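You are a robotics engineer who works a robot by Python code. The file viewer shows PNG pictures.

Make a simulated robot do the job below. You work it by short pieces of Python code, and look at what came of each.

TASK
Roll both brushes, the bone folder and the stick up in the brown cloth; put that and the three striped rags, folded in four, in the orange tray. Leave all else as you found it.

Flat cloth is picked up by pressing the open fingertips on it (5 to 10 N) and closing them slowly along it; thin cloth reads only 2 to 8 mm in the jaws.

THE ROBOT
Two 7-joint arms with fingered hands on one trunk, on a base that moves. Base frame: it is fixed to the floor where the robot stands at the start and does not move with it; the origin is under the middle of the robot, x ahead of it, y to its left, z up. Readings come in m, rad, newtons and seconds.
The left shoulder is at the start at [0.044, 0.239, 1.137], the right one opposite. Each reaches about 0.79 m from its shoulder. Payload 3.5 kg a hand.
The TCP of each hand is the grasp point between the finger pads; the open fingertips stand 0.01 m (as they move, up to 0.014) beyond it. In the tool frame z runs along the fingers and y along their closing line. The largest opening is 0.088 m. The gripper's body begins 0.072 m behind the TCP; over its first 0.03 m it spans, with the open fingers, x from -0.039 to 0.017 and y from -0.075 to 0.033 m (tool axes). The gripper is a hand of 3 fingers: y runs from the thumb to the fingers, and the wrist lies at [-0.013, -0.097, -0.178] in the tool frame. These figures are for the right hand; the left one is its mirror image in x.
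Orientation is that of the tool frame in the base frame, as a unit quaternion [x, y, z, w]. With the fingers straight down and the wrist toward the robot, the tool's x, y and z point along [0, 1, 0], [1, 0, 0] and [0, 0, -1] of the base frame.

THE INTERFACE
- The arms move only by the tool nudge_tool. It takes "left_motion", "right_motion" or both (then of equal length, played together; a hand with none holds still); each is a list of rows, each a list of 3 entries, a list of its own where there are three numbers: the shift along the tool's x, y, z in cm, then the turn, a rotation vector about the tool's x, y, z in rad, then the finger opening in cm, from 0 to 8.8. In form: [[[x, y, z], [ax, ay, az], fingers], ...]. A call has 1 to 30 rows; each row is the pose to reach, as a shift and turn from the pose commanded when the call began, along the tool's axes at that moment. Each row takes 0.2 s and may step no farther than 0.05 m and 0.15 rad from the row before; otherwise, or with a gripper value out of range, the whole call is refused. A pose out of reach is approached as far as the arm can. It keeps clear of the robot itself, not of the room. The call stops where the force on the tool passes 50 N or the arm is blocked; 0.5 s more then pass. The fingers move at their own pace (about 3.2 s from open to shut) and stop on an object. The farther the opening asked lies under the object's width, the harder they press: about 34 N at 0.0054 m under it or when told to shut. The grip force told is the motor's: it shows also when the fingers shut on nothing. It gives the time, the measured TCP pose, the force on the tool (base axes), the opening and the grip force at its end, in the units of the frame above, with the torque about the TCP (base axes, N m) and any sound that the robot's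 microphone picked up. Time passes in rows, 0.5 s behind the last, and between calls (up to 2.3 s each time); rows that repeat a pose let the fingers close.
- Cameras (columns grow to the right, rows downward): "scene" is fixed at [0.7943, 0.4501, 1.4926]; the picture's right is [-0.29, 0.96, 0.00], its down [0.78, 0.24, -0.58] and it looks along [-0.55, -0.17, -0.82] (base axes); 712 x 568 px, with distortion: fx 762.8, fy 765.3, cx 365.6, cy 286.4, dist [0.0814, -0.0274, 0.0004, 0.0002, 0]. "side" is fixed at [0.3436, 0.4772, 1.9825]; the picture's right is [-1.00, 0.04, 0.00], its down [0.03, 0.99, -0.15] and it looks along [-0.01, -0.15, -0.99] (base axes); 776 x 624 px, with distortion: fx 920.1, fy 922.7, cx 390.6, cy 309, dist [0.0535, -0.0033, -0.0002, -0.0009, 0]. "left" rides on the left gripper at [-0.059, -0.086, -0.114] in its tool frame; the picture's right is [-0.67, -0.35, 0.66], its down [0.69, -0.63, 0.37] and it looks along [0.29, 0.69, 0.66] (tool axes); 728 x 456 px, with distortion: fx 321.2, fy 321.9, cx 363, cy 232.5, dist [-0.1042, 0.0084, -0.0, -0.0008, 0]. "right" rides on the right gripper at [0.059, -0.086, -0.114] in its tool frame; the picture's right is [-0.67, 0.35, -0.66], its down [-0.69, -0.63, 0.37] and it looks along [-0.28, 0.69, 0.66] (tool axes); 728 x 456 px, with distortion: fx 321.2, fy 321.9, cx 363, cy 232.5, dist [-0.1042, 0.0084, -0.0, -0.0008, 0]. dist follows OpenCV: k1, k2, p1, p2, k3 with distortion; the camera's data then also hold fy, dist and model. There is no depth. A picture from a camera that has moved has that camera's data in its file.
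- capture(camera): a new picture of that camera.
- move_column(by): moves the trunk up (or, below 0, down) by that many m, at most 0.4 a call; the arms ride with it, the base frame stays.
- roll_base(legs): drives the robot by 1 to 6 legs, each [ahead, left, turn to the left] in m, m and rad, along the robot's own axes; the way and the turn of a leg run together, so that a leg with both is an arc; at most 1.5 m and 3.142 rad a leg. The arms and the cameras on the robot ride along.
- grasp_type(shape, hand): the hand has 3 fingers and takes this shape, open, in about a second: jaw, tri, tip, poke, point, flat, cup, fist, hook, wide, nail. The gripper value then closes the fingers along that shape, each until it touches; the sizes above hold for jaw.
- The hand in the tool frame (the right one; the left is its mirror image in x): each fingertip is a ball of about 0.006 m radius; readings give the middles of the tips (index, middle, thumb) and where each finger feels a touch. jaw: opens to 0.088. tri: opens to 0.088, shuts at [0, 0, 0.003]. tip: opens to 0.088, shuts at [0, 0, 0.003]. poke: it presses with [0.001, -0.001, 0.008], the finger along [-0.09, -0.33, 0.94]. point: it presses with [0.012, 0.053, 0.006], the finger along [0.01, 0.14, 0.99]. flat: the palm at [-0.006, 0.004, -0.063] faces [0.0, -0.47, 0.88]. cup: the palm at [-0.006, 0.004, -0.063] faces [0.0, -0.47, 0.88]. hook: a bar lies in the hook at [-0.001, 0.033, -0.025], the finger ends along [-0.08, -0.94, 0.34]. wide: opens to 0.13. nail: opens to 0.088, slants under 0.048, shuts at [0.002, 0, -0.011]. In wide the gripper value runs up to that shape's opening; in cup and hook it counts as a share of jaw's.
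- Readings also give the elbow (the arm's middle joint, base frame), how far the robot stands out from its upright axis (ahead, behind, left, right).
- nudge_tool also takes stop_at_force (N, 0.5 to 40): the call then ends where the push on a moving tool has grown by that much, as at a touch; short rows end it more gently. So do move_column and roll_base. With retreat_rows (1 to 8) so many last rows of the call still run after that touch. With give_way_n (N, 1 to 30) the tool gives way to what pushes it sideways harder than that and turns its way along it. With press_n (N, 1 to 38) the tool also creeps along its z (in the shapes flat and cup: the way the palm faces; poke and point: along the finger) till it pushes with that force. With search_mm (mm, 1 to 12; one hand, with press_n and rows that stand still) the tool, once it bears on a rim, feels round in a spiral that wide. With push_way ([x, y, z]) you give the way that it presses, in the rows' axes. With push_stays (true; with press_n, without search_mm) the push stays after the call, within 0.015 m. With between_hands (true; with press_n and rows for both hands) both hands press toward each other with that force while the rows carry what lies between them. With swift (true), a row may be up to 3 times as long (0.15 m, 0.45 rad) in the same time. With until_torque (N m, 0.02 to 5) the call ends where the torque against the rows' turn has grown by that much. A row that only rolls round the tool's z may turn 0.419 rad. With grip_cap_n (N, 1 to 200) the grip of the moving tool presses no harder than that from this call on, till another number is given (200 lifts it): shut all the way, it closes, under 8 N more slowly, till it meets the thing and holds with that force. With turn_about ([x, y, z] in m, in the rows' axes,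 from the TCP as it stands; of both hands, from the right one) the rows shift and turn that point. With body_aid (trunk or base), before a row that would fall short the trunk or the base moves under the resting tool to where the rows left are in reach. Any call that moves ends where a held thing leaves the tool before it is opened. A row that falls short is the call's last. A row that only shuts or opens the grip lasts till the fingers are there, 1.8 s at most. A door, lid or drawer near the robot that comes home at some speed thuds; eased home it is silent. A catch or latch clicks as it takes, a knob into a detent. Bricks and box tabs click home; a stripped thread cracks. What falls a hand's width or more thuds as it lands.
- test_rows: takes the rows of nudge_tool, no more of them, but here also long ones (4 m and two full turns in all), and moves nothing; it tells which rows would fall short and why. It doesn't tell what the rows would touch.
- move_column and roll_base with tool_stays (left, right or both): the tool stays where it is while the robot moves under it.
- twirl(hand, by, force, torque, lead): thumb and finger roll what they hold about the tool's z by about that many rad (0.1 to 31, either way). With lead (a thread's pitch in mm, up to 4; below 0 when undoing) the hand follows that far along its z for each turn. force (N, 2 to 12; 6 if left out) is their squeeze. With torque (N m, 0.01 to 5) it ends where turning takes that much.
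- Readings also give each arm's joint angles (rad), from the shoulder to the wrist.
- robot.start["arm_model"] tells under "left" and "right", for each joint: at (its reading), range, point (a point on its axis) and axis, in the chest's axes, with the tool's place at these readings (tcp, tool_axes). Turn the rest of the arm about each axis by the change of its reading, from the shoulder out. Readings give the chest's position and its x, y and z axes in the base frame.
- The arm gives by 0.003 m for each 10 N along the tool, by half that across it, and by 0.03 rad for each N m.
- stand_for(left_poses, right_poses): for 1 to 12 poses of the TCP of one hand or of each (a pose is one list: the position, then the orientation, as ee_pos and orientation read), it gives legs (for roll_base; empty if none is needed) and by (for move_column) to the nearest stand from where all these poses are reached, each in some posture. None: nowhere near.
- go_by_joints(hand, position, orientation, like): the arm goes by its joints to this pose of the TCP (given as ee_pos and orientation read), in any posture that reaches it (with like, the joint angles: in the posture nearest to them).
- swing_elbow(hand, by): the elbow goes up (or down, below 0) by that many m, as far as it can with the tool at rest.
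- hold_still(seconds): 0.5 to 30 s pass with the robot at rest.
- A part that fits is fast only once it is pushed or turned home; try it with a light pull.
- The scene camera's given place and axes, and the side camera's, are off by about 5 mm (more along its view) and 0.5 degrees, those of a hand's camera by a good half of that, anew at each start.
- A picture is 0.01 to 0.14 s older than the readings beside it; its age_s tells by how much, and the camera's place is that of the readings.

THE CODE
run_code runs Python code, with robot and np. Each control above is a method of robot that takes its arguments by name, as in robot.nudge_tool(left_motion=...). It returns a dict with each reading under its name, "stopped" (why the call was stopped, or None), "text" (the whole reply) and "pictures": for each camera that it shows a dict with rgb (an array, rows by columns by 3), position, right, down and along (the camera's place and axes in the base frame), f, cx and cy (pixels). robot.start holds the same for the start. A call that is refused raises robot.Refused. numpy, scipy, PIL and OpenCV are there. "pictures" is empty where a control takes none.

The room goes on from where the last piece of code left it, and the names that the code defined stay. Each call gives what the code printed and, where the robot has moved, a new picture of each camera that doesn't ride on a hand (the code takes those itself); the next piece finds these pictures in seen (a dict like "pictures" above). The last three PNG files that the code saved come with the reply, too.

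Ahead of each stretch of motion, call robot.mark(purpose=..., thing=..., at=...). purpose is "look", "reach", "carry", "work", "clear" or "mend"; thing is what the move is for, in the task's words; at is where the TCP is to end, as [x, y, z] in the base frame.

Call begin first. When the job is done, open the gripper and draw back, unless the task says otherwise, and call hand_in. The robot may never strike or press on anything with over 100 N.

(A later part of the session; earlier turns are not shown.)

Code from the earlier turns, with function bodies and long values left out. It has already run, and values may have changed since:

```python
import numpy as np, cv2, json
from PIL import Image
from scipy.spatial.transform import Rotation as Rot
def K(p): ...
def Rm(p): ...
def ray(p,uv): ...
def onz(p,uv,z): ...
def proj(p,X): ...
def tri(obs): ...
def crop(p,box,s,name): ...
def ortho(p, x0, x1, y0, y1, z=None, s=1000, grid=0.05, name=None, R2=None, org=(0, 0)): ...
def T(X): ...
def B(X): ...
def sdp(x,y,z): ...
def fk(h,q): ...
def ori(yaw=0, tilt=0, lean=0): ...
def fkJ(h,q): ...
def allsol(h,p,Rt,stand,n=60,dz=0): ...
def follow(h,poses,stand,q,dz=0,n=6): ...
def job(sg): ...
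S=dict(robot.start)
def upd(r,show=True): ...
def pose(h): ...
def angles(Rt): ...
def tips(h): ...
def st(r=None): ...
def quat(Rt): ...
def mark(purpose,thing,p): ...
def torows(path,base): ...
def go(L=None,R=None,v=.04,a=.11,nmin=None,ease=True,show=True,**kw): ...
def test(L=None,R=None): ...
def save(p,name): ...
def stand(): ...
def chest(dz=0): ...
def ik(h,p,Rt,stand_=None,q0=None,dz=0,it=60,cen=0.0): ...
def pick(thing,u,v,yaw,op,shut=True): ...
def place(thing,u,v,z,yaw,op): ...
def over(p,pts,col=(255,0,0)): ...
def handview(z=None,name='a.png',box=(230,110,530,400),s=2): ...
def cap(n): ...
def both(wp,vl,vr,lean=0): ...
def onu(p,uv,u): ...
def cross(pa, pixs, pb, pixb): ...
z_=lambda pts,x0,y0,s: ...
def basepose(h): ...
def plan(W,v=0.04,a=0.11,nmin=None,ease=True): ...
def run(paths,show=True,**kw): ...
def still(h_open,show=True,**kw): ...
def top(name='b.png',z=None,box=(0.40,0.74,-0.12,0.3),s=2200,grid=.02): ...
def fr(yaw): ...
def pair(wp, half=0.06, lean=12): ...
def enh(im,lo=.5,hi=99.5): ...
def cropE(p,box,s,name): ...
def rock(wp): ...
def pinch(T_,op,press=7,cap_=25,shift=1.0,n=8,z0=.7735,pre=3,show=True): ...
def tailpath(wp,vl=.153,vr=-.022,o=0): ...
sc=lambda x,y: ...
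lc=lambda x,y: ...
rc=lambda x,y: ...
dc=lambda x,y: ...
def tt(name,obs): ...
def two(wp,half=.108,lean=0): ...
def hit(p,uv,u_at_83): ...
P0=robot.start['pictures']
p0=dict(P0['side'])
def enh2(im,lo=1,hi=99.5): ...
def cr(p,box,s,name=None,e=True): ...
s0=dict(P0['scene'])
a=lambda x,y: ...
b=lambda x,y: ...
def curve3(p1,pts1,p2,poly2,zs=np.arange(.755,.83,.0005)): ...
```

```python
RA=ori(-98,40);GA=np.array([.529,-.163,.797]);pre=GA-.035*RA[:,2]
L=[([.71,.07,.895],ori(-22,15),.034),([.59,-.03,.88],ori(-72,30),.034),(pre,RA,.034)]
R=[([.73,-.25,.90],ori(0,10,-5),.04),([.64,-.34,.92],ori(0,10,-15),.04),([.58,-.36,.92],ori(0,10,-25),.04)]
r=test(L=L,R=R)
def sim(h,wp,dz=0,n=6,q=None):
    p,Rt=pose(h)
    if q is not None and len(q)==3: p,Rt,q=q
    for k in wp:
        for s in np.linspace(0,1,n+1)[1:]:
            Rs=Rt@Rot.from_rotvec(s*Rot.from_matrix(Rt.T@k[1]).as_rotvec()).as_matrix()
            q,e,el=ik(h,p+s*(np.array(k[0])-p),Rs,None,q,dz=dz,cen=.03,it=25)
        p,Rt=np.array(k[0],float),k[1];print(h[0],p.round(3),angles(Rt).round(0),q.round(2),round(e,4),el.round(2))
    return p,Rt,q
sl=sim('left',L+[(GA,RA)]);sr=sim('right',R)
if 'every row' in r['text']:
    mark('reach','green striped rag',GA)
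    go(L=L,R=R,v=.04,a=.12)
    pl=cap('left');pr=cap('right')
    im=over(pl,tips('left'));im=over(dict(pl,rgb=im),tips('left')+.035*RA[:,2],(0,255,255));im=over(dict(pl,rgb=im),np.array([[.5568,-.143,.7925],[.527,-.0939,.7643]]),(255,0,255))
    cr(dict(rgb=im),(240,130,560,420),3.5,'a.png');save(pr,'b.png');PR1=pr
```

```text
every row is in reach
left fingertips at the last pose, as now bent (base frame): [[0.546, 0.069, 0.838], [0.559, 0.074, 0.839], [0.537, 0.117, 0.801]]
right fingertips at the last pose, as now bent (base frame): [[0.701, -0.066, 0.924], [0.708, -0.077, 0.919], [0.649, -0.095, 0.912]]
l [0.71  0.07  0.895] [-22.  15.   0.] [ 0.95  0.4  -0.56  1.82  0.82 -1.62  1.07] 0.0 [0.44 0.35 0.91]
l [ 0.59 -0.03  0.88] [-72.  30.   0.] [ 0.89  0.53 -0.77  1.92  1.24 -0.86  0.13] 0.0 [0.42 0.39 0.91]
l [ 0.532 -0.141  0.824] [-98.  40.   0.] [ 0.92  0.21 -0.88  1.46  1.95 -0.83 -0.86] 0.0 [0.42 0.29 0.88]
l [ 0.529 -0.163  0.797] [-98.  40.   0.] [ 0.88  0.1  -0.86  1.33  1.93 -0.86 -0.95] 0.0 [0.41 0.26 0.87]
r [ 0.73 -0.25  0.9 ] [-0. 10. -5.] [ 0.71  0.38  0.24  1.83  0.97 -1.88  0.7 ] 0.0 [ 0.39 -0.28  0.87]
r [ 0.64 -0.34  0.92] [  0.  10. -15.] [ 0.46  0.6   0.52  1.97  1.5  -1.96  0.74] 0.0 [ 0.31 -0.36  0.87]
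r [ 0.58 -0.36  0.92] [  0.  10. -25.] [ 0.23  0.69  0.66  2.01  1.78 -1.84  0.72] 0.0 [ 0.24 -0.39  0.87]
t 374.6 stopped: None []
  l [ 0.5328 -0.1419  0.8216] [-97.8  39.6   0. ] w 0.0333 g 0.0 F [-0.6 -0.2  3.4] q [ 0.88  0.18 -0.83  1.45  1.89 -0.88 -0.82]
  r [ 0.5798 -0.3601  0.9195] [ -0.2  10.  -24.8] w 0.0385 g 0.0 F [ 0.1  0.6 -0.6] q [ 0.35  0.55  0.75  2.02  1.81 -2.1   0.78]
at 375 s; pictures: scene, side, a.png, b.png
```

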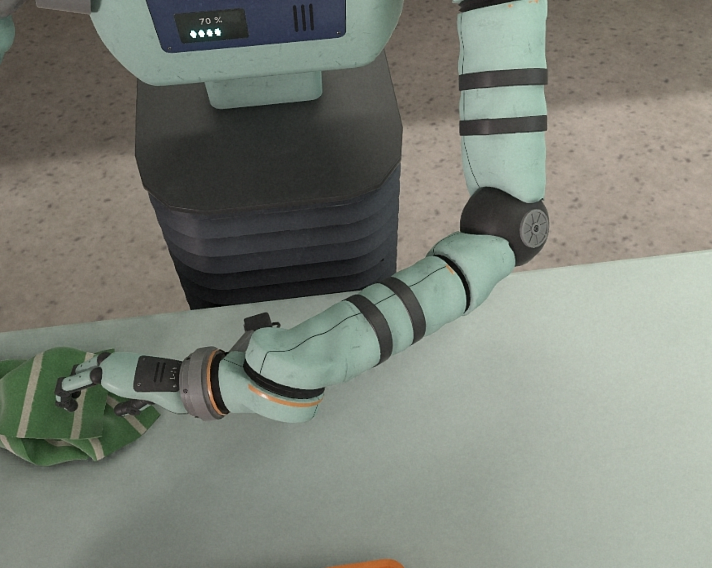

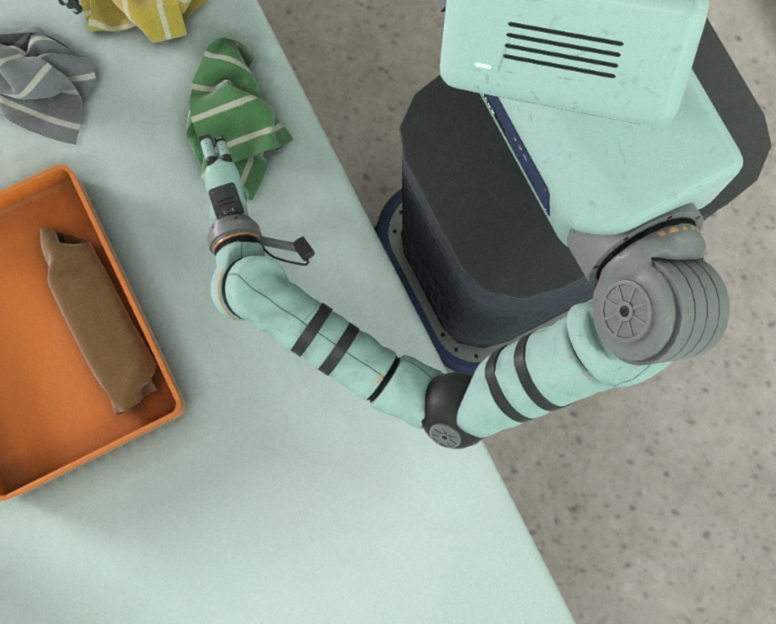

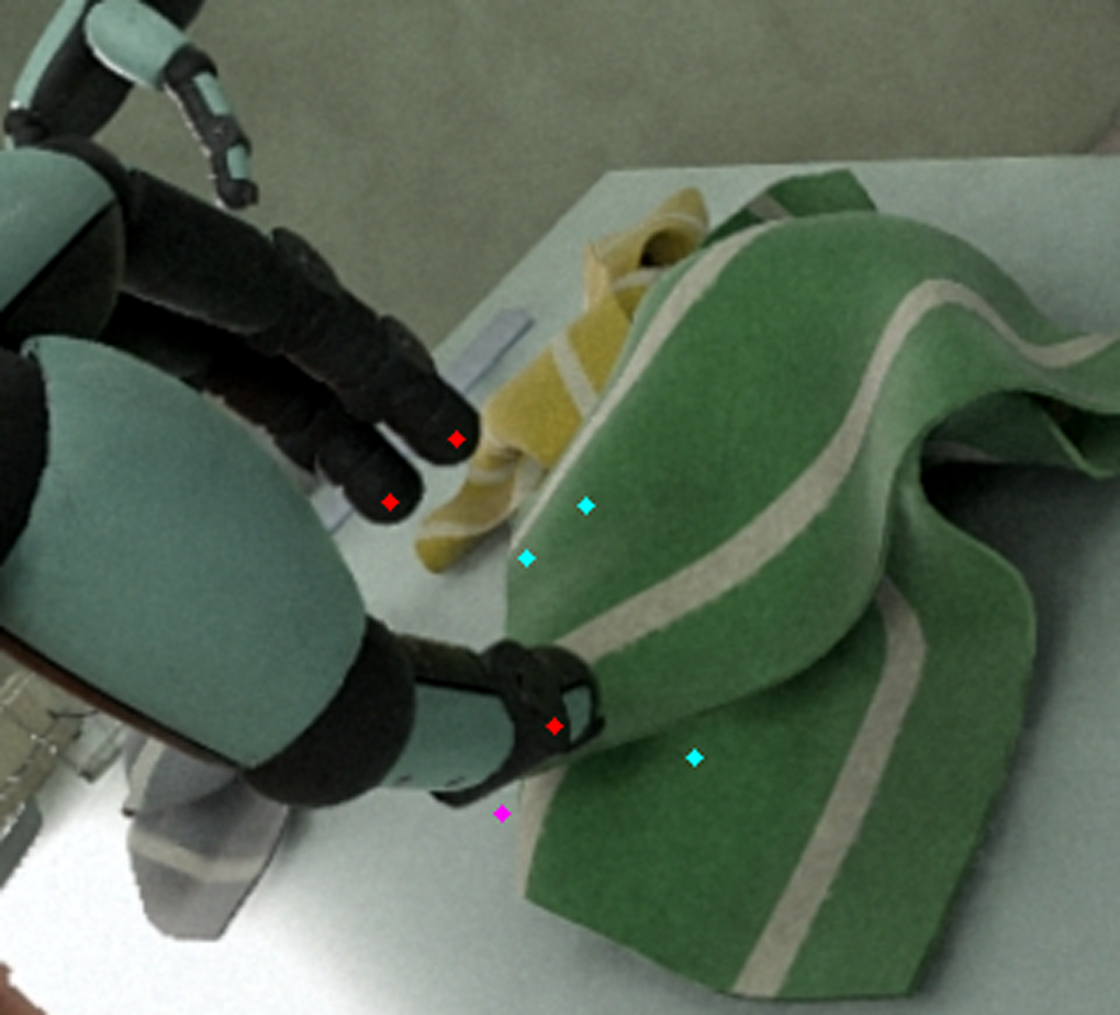

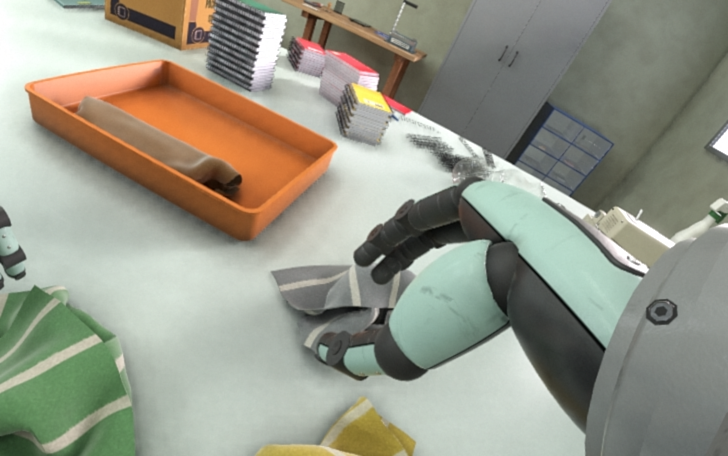

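```python
c=lambda x,y:(240+x/3.5-.5,130+y/3.5-.5)
for n,x,z in(('B',(912,993),.7635),('B s1',(757,996),.7635),('B s2',(527,897),.776)):print(n,T(onz(pl,np.array(c(*x)),z)).round(4))
tt('B',[(p0,b(492,1048)),(pl,c(912,993))]);tt('B s2',[(p0,b(190,908)),(pl,c(527,897))])
zs=np.arange(.76,.83,.0005)
print('edge');curve3(p0,[b(*x) for x in((258,878),(300,860),(330,848),(375,830),(420,812),(460,795),(500,780))],pl,[c(*x) for x in((480,800),(560,765),(620,742),(700,715),(780,683),(840,635),(875,585),(893,510),(905,455),(940,420),(1000,392))])
print('lower s1');curve3(p0,[b(*x) for x in((420,970),(450,905),(475,850),(485,800))],pl,[c(*x) for x in((757,996),(830,835),(885,720),(905,650),(890,600))])
print('top s1');curve3(p0,[b(*x) for x in((215,775),(280,750),(350,722),(420,692),(480,667))],pl,[c(*x) for x in((500,695),(570,652),(700,580),(790,515),(845,440),(885,345),(935,292))])
print(tips('left').round(4))
```

```text
B [ 0.5233 -0.1006  0.7635]
B s1 [ 0.5415 -0.1167  0.7635]
B s2 [ 0.5684 -0.152   0.776 ]
B [ 0.5244 -0.0952  0.7672] [array([ 1.3, -1.4]), array([-3.7,  6.2])]
B s2 [ 0.5712 -0.1526  0.7748] [array([ 1. , -1.5]), array([-2.2,  3.9])]
edge
[ 0.5558 -0.1431  0.796 ] 0.15
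[ 0.5459 -0.1441  0.792 ] 0.22
[ 0.5388 -0.1449  0.7885] 0.1
[ 0.5282 -0.1463  0.7825] 0.29
[ 0.5175 -0.1474  0.7775] 0.04
[ 0.5077 -0.1475  0.776 ] 0.26
[ 0.4981 -0.1458  0.778 ] 0.37
lower s1
[ 0.5335 -0.1179  0.767 ] 0.39
[ 0.5209 -0.1285  0.767 ] 0.36
[ 0.5102 -0.1377  0.7665] 0.35
[ 0.5031 -0.1478  0.765 ] 0.03
top s1
[ 0.5542 -0.1682  0.797 ] 3.17
[ 0.5389 -0.1678  0.795 ] 0.34
[ 0.5224 -0.1685  0.79  ] 0.06
[ 0.5054 -0.1692  0.7865] 0.19
[ 0.4909 -0.1682  0.787 ] 0.09
[[ 0.5247 -0.1611  0.833 ]
 [ 0.5391 -0.1623  0.8336]
 [ 0.5357 -0.1252  0.804 ]]
at 375 s; pictures: none, as the robot has not moved
```

```python
pd=cap('side');ps=cap('scene');ps['position']=ps['position']+B([-.003,-.005,0])
t_=tips('left')
A_=cr(dict(rgb=over(pd,t_)),(180,110,270,210),9);B_=cr(dict(rgb=over(ps,t_)),(40,345,170,445),9)
Image.fromarray(np.hstack([A_,B_])).save('a.png')
cr(pl,(330,230,560,456),5,'b.png')
cr(PR1,(0,200,150,400),5,'c.png')
```

```text
at 375 s; pictures: a.png, b.png, c.png
```

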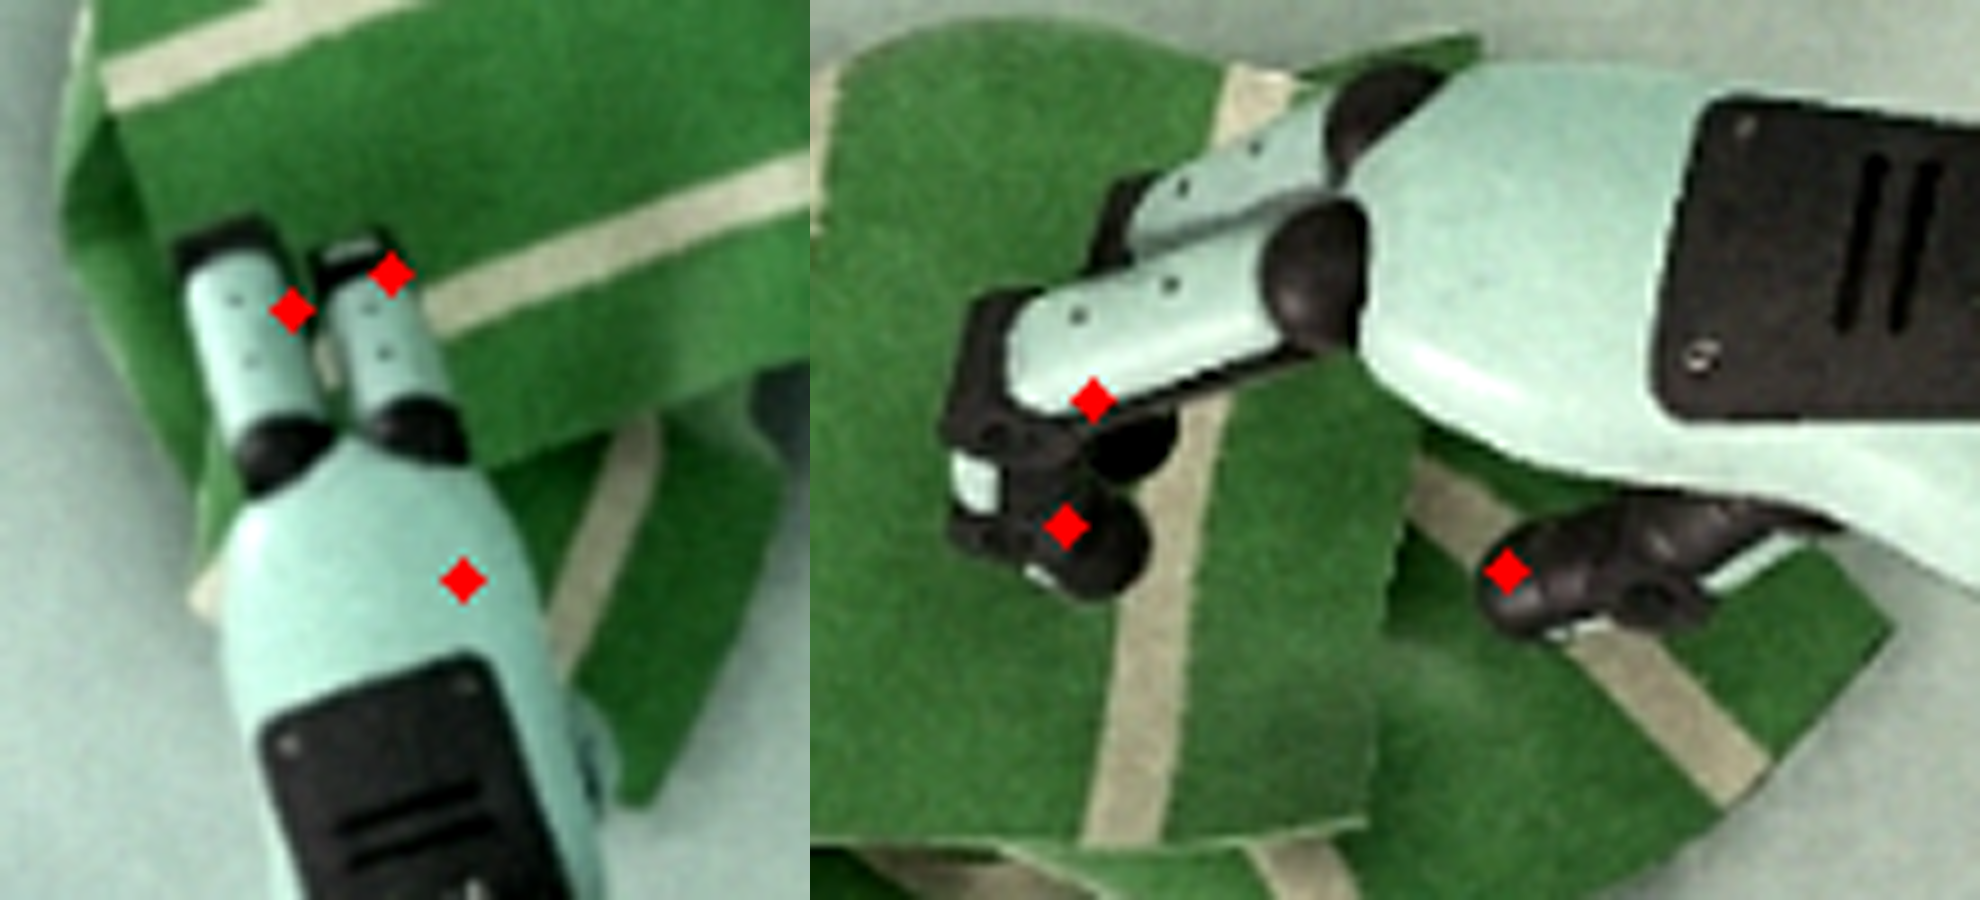

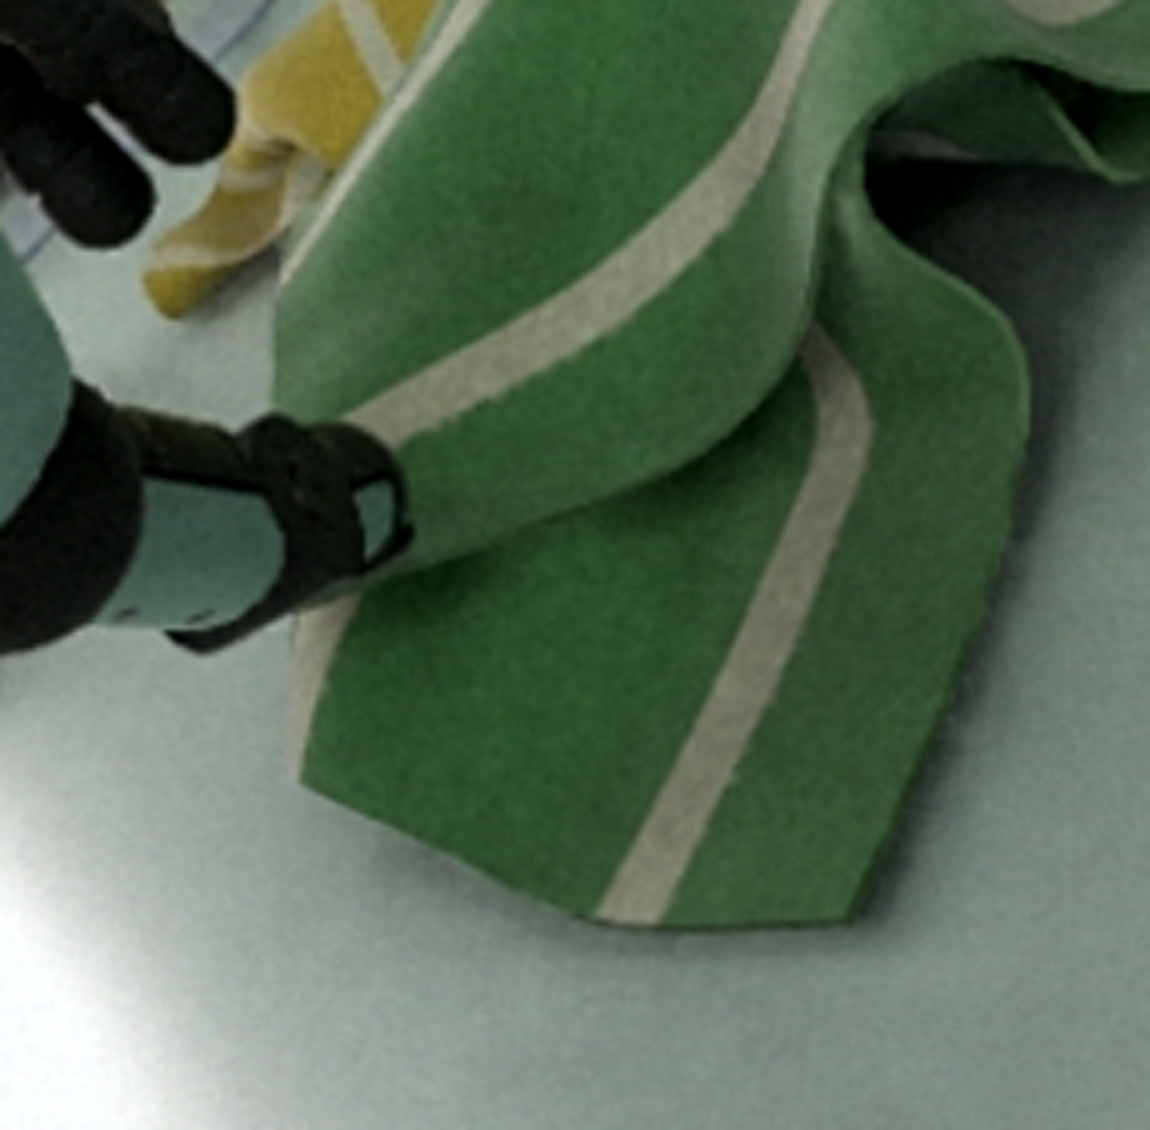

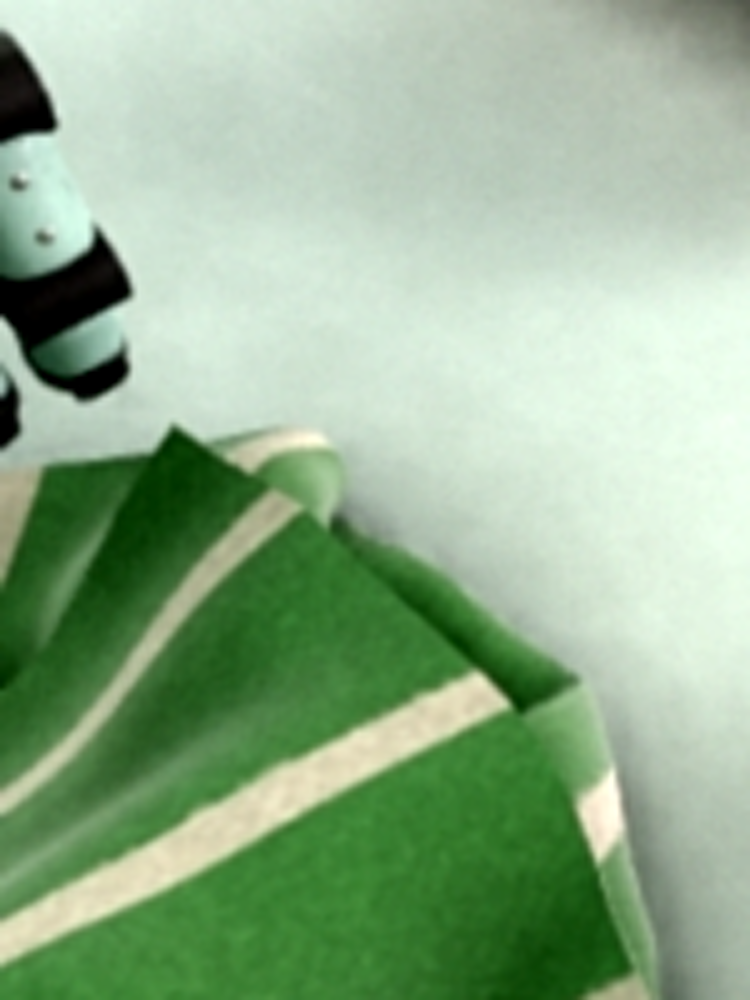

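```python
go(L=[([.539,-.147,.803],RA,.034),([.540,-.153,.7985],RA,.034),([.540,-.165,.7995],RA,.034)],v=.012)
def lv(h='left',name='a.png',box=(270,170,520,420),s=4):
    p=cap(h);b=box if h=='left' else (728-box[2],box[1],728-box[0],box[3]);cr(p,b,s,name);return p
pl=lv();ps=cap('scene');cr(ps,(0,330,180,480),6,'b.png');pr=cap('right');cr(pr,(0,200,150,400),5,'c.png')
print(tips('left').round(4))
```

```text
t 376.0 stopped: None []
  l [ 0.5398 -0.1646  0.7998] [-98.3  40.1   0. ] w 0.0333 g 0.0 F [-1.8  0.7  1.8] q [ 0.89  0.08 -0.81  1.28  1.94 -0.91 -0.96]
  r [ 0.5791 -0.3599  0.9195] [ -0.2  10.  -24.8] w 0.0385 g 0.0 F [-0.2  0.8  0.4] q [ 0.34  0.55  0.75  2.03  1.81 -2.1   0.78]
[[ 0.5316 -0.1837  0.8114]
 [ 0.5459 -0.185   0.812 ]
 [ 0.5428 -0.1481  0.782 ]]
at 376 s; pictures: scene, side, a.png, b.png, c.png
```

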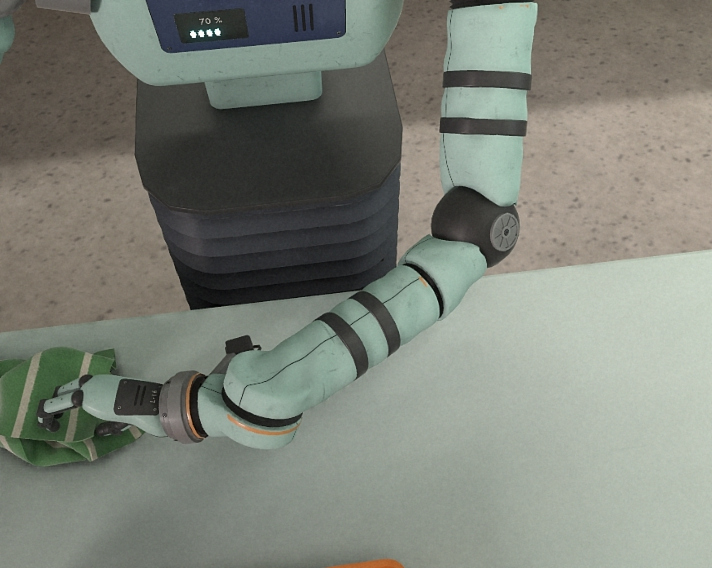

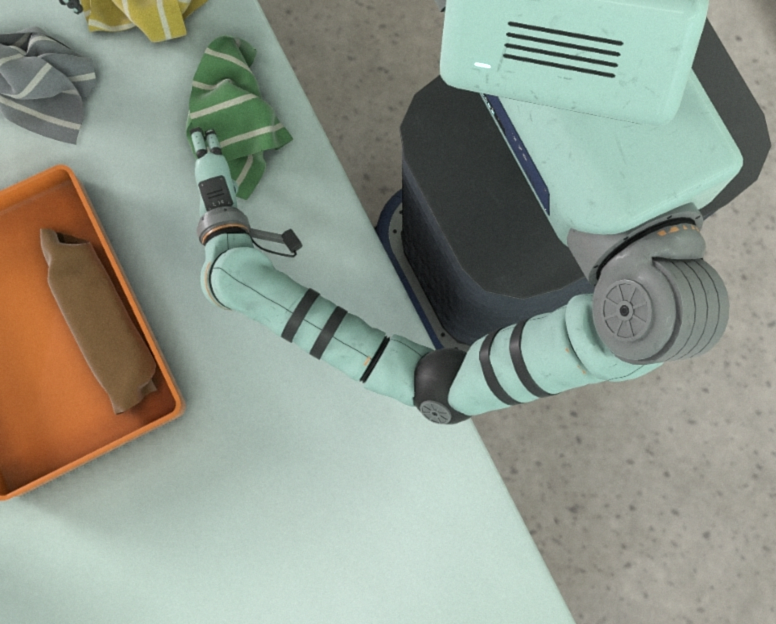

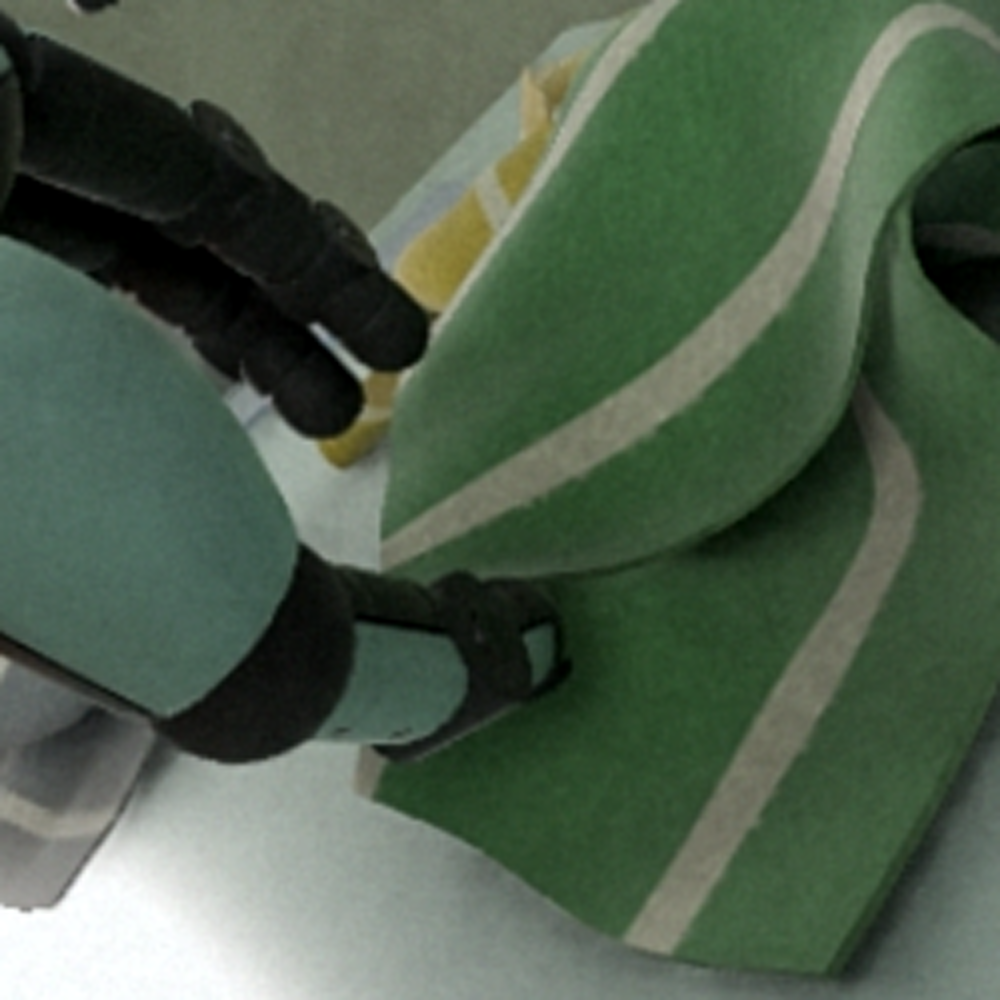

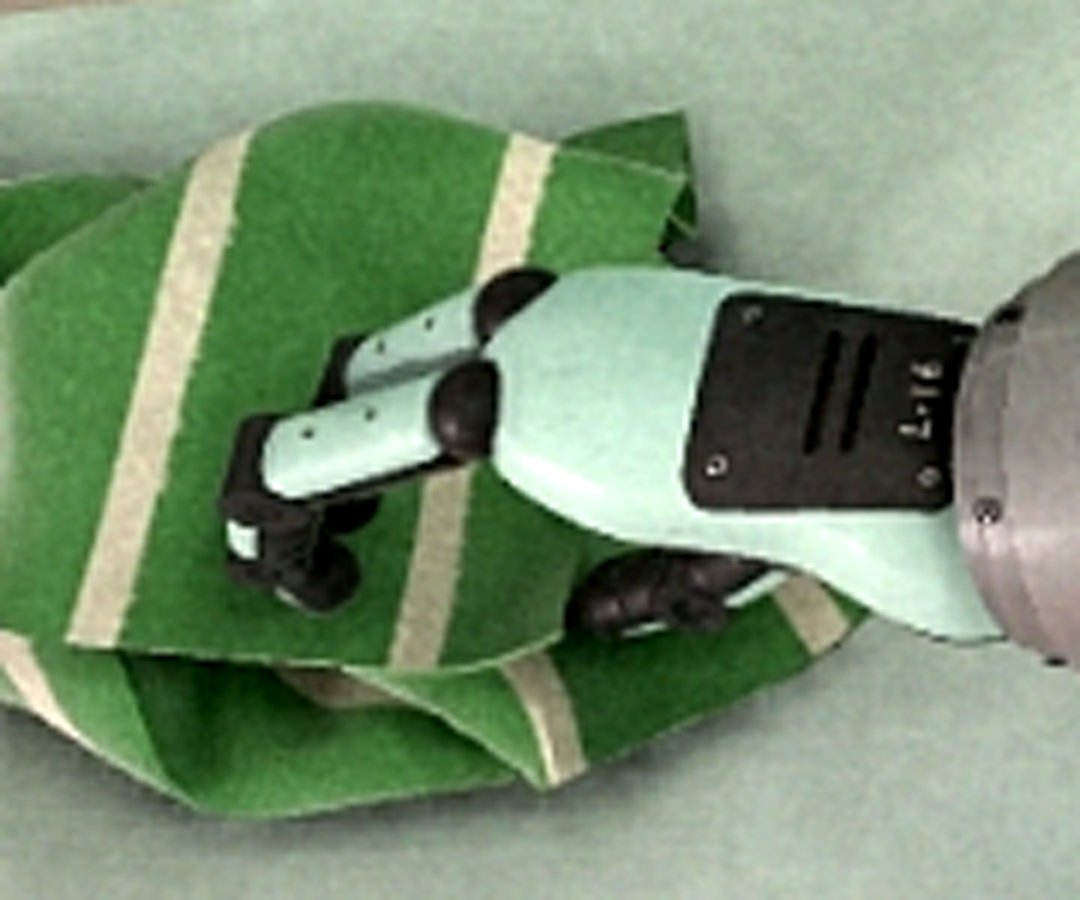

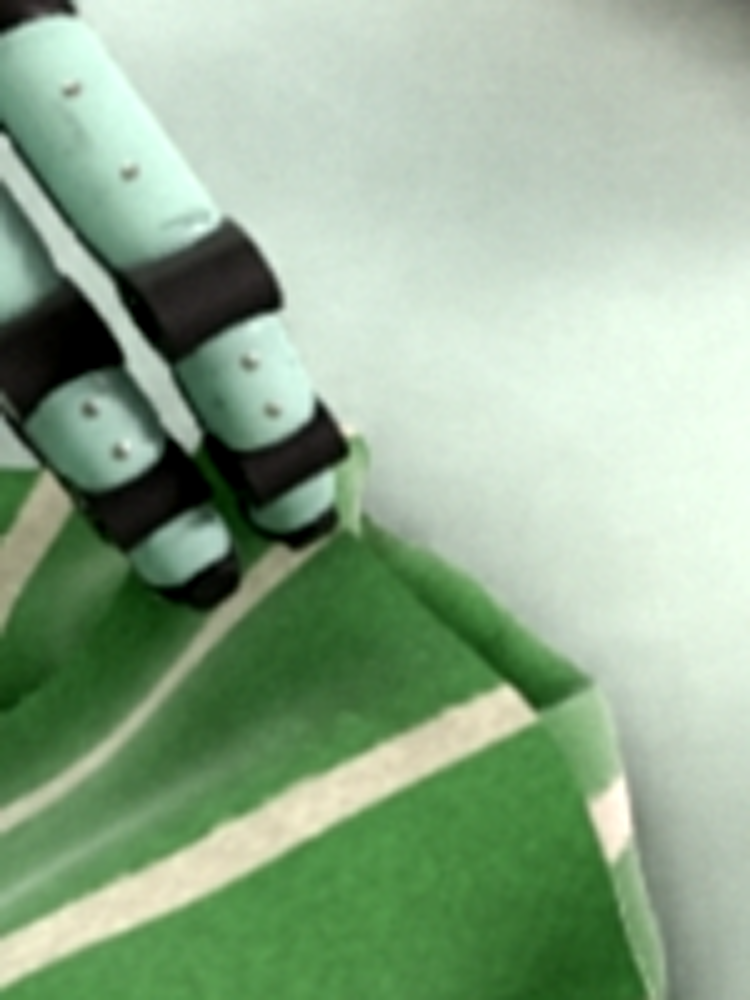

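```python
_cap0=cap
def cap(n):
    p=dict(robot.capture(camera=n)['pictures'][n])
    if n=='side': p['position']=p['position']+B([-.005,-.003,0])
    if n=='scene': p['position']=p['position']+B([-.005,-.007,0])
    if n=='right': p['position']=p['position']+B(pose('right')[1]@np.array([.003,.0035,0]))
    return p
ps=cap('scene')
c=lambda x,y:(270+x/4-.5,170+y/4-.5)
tt('s1 end',[(ps,a(413,668)),(pl,c(383,553))])
curve3(ps,[a(*x) for x in((563,633),(568,600),(577,565),(590,535))],pl,[c(*x) for x in((400,590),(480,583),(560,577),(650,562),(720,530),(800,465),(850,385))])
print(proj(ps,B(tips('left')[2]))*6-[0,330*6]+3)
```

```text
s1 end [ 0.554  -0.1757  0.7938] [array([-1.2, -2.2]), array([-0.8,  4.6])]
[ 0.5529 -0.1518  0.792 ] 17.25
[ 0.5486 -0.1505  0.795 ] 7.69
[ 0.5426 -0.1495  0.795 ] 0.15
[ 0.5324 -0.1508  0.7855] 0.03
[[608.3136 599.1096]]
at 376 s; pictures: none, as the robot has not moved
```

```python
go(L=[([.540,-.173,.805],RA,.034),([.540,-.174,.808],RA,.018),([.540,-.171,.808],RA,0)],v=.012,nmin=[2,3,4],grip_cap_n=25)
still({'left':[0]})
pl=lv();ps=cap('scene');cr(ps,(0,330,180,480),6,'b.png');pr=cap('right');cr(pr,(0,200,150,400),5,'c.png')
```

```text
t 379.5 stopped: None []
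  l [ 0.5405 -0.1719  0.8082] [-97.6  40.    0.1] w 0.0 g 25.0 F [ 0.1 -0.4  1.7] q [ 0.91  0.07 -0.82  1.28  1.91 -0.89 -0.92]
  r [ 0.5792 -0.3599  0.9195] [ -0.2  10.  -24.8] w 0.0385 g 0.1 F [-0.2  0.8  0.3] q [ 0.34  0.55  0.75  2.03  1.81 -2.1   0.78]
t 379.8 stopped: None []
  l [ 0.5405 -0.172   0.8082] [-97.6  40.    0.1] w 0.0 g 24.8 F [ 0.  -0.2  1.7] q [ 0.91  0.07 -0.82  1.28  1.91 -0.89 -0.92]
  r [ 0.5792 -0.3599  0.9195] [ -0.2  10.  -24.8] w 0.0385 g 0.0 F [-0.1  0.8  0.4] q [ 0.34  0.55  0.75  2.03  1.81 -2.1   0.78]
at 380 s; pictures: scene, side, a.png, b.png, c.png
```

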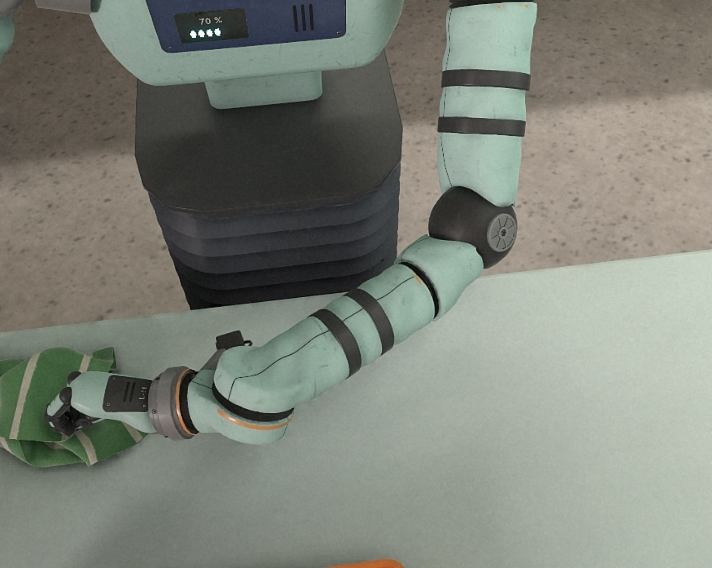

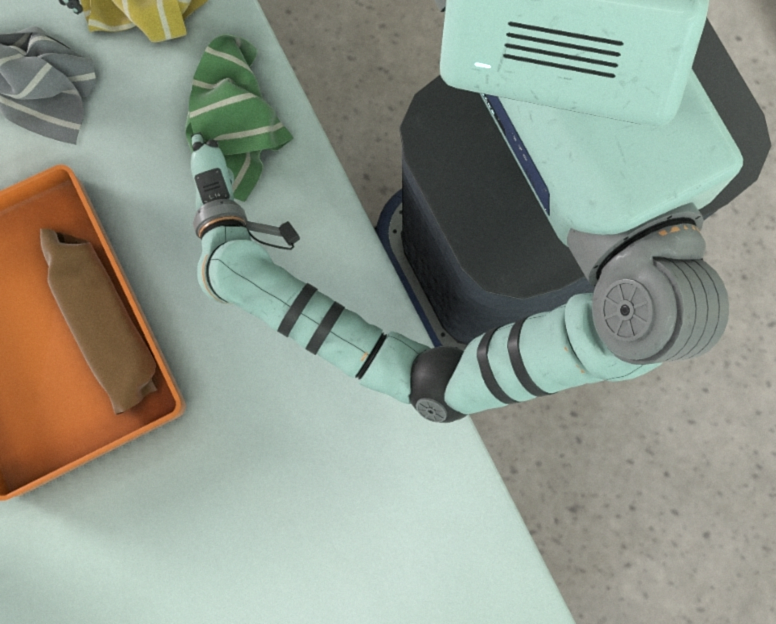

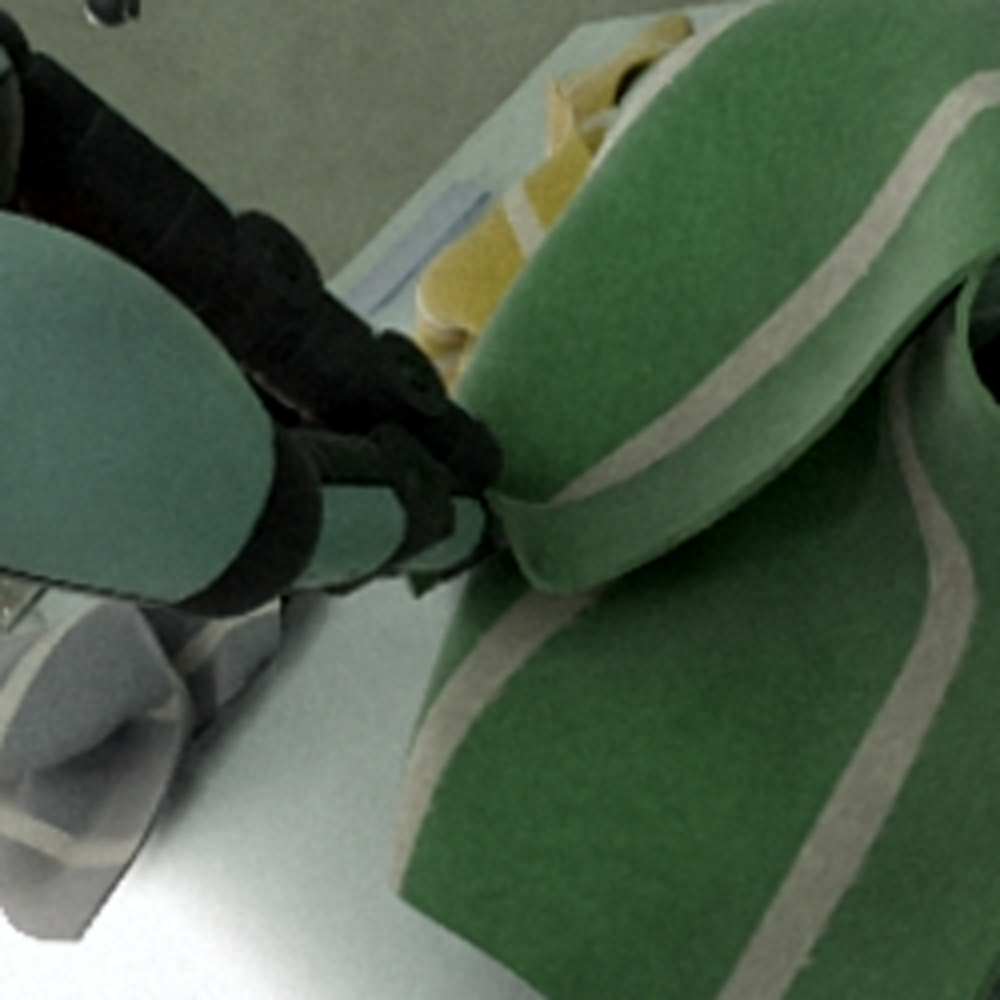

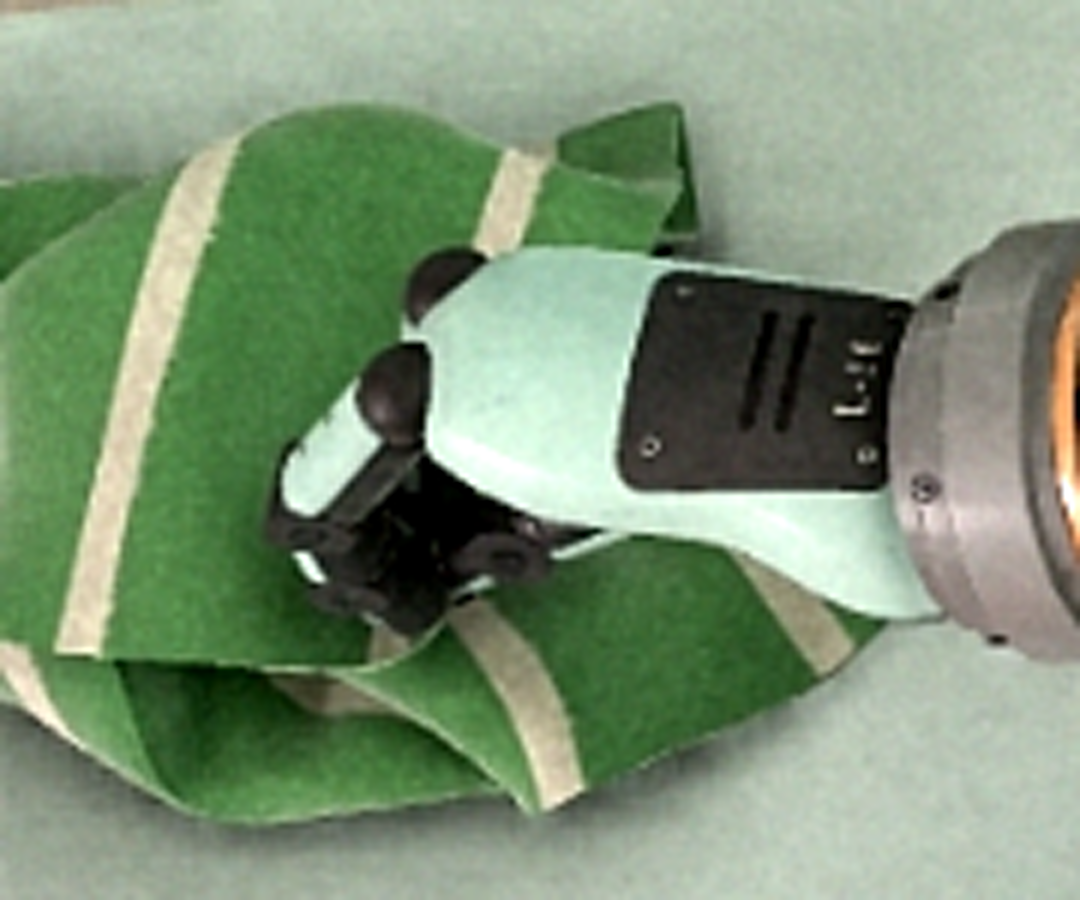

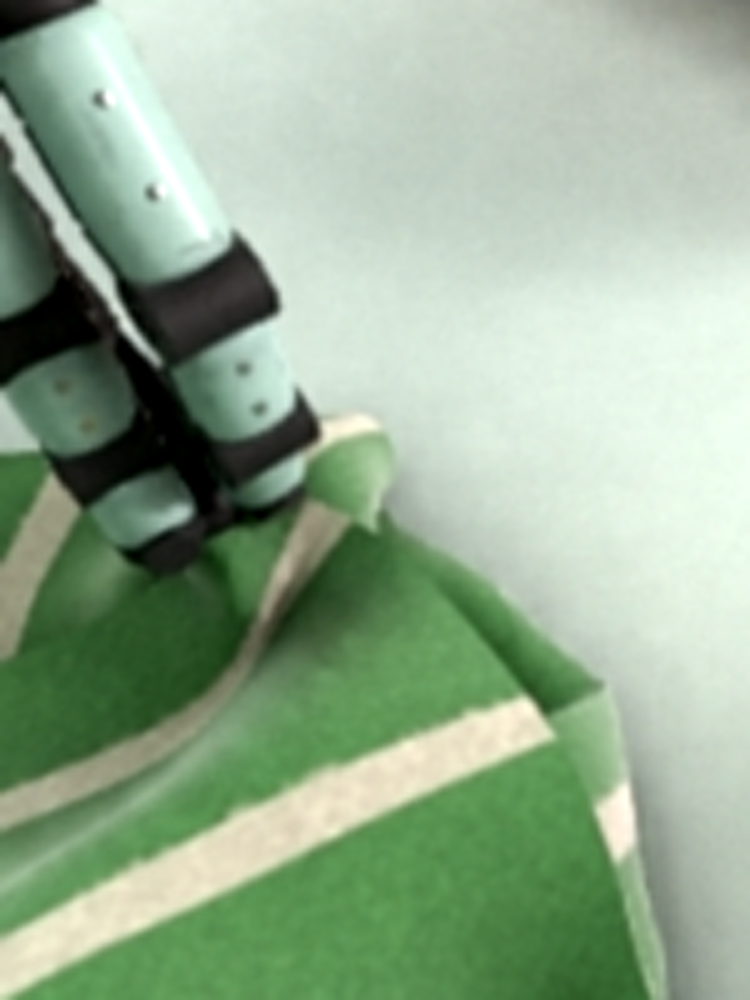

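```python
mark('work','green striped rag',(.55,.06,1.12))
r=upd(robot.move_column(by=.20))
pl=lv(box=(200,100,600,456),s=2.5);ps=cap('scene');pr=cap('right');save(pr,'c.png')
print(T(S['chest position']))
```

```text
t 382.8 stopped: None []
  l [ 0.5402 -0.1716  1.0067] [-97.9  39.9  -0.1] w 0.0 g 24.5 F [-0.6 -1.3  1.6] q [ 0.78 -0.17 -0.51  0.91  1.91 -1.19 -1.09]
  r [ 0.5802 -0.3599  1.118 ] [ -0.1  10.1 -25.3] w 0.0385 g 0.0 F [-1.6  1.   0. ] q [ 0.04  1.12  0.19  1.82  1.74 -1.16  0.55]
[0.1039 0.0473 1.3084]
at 384 s; pictures: scene, side, a.png, c.png
```

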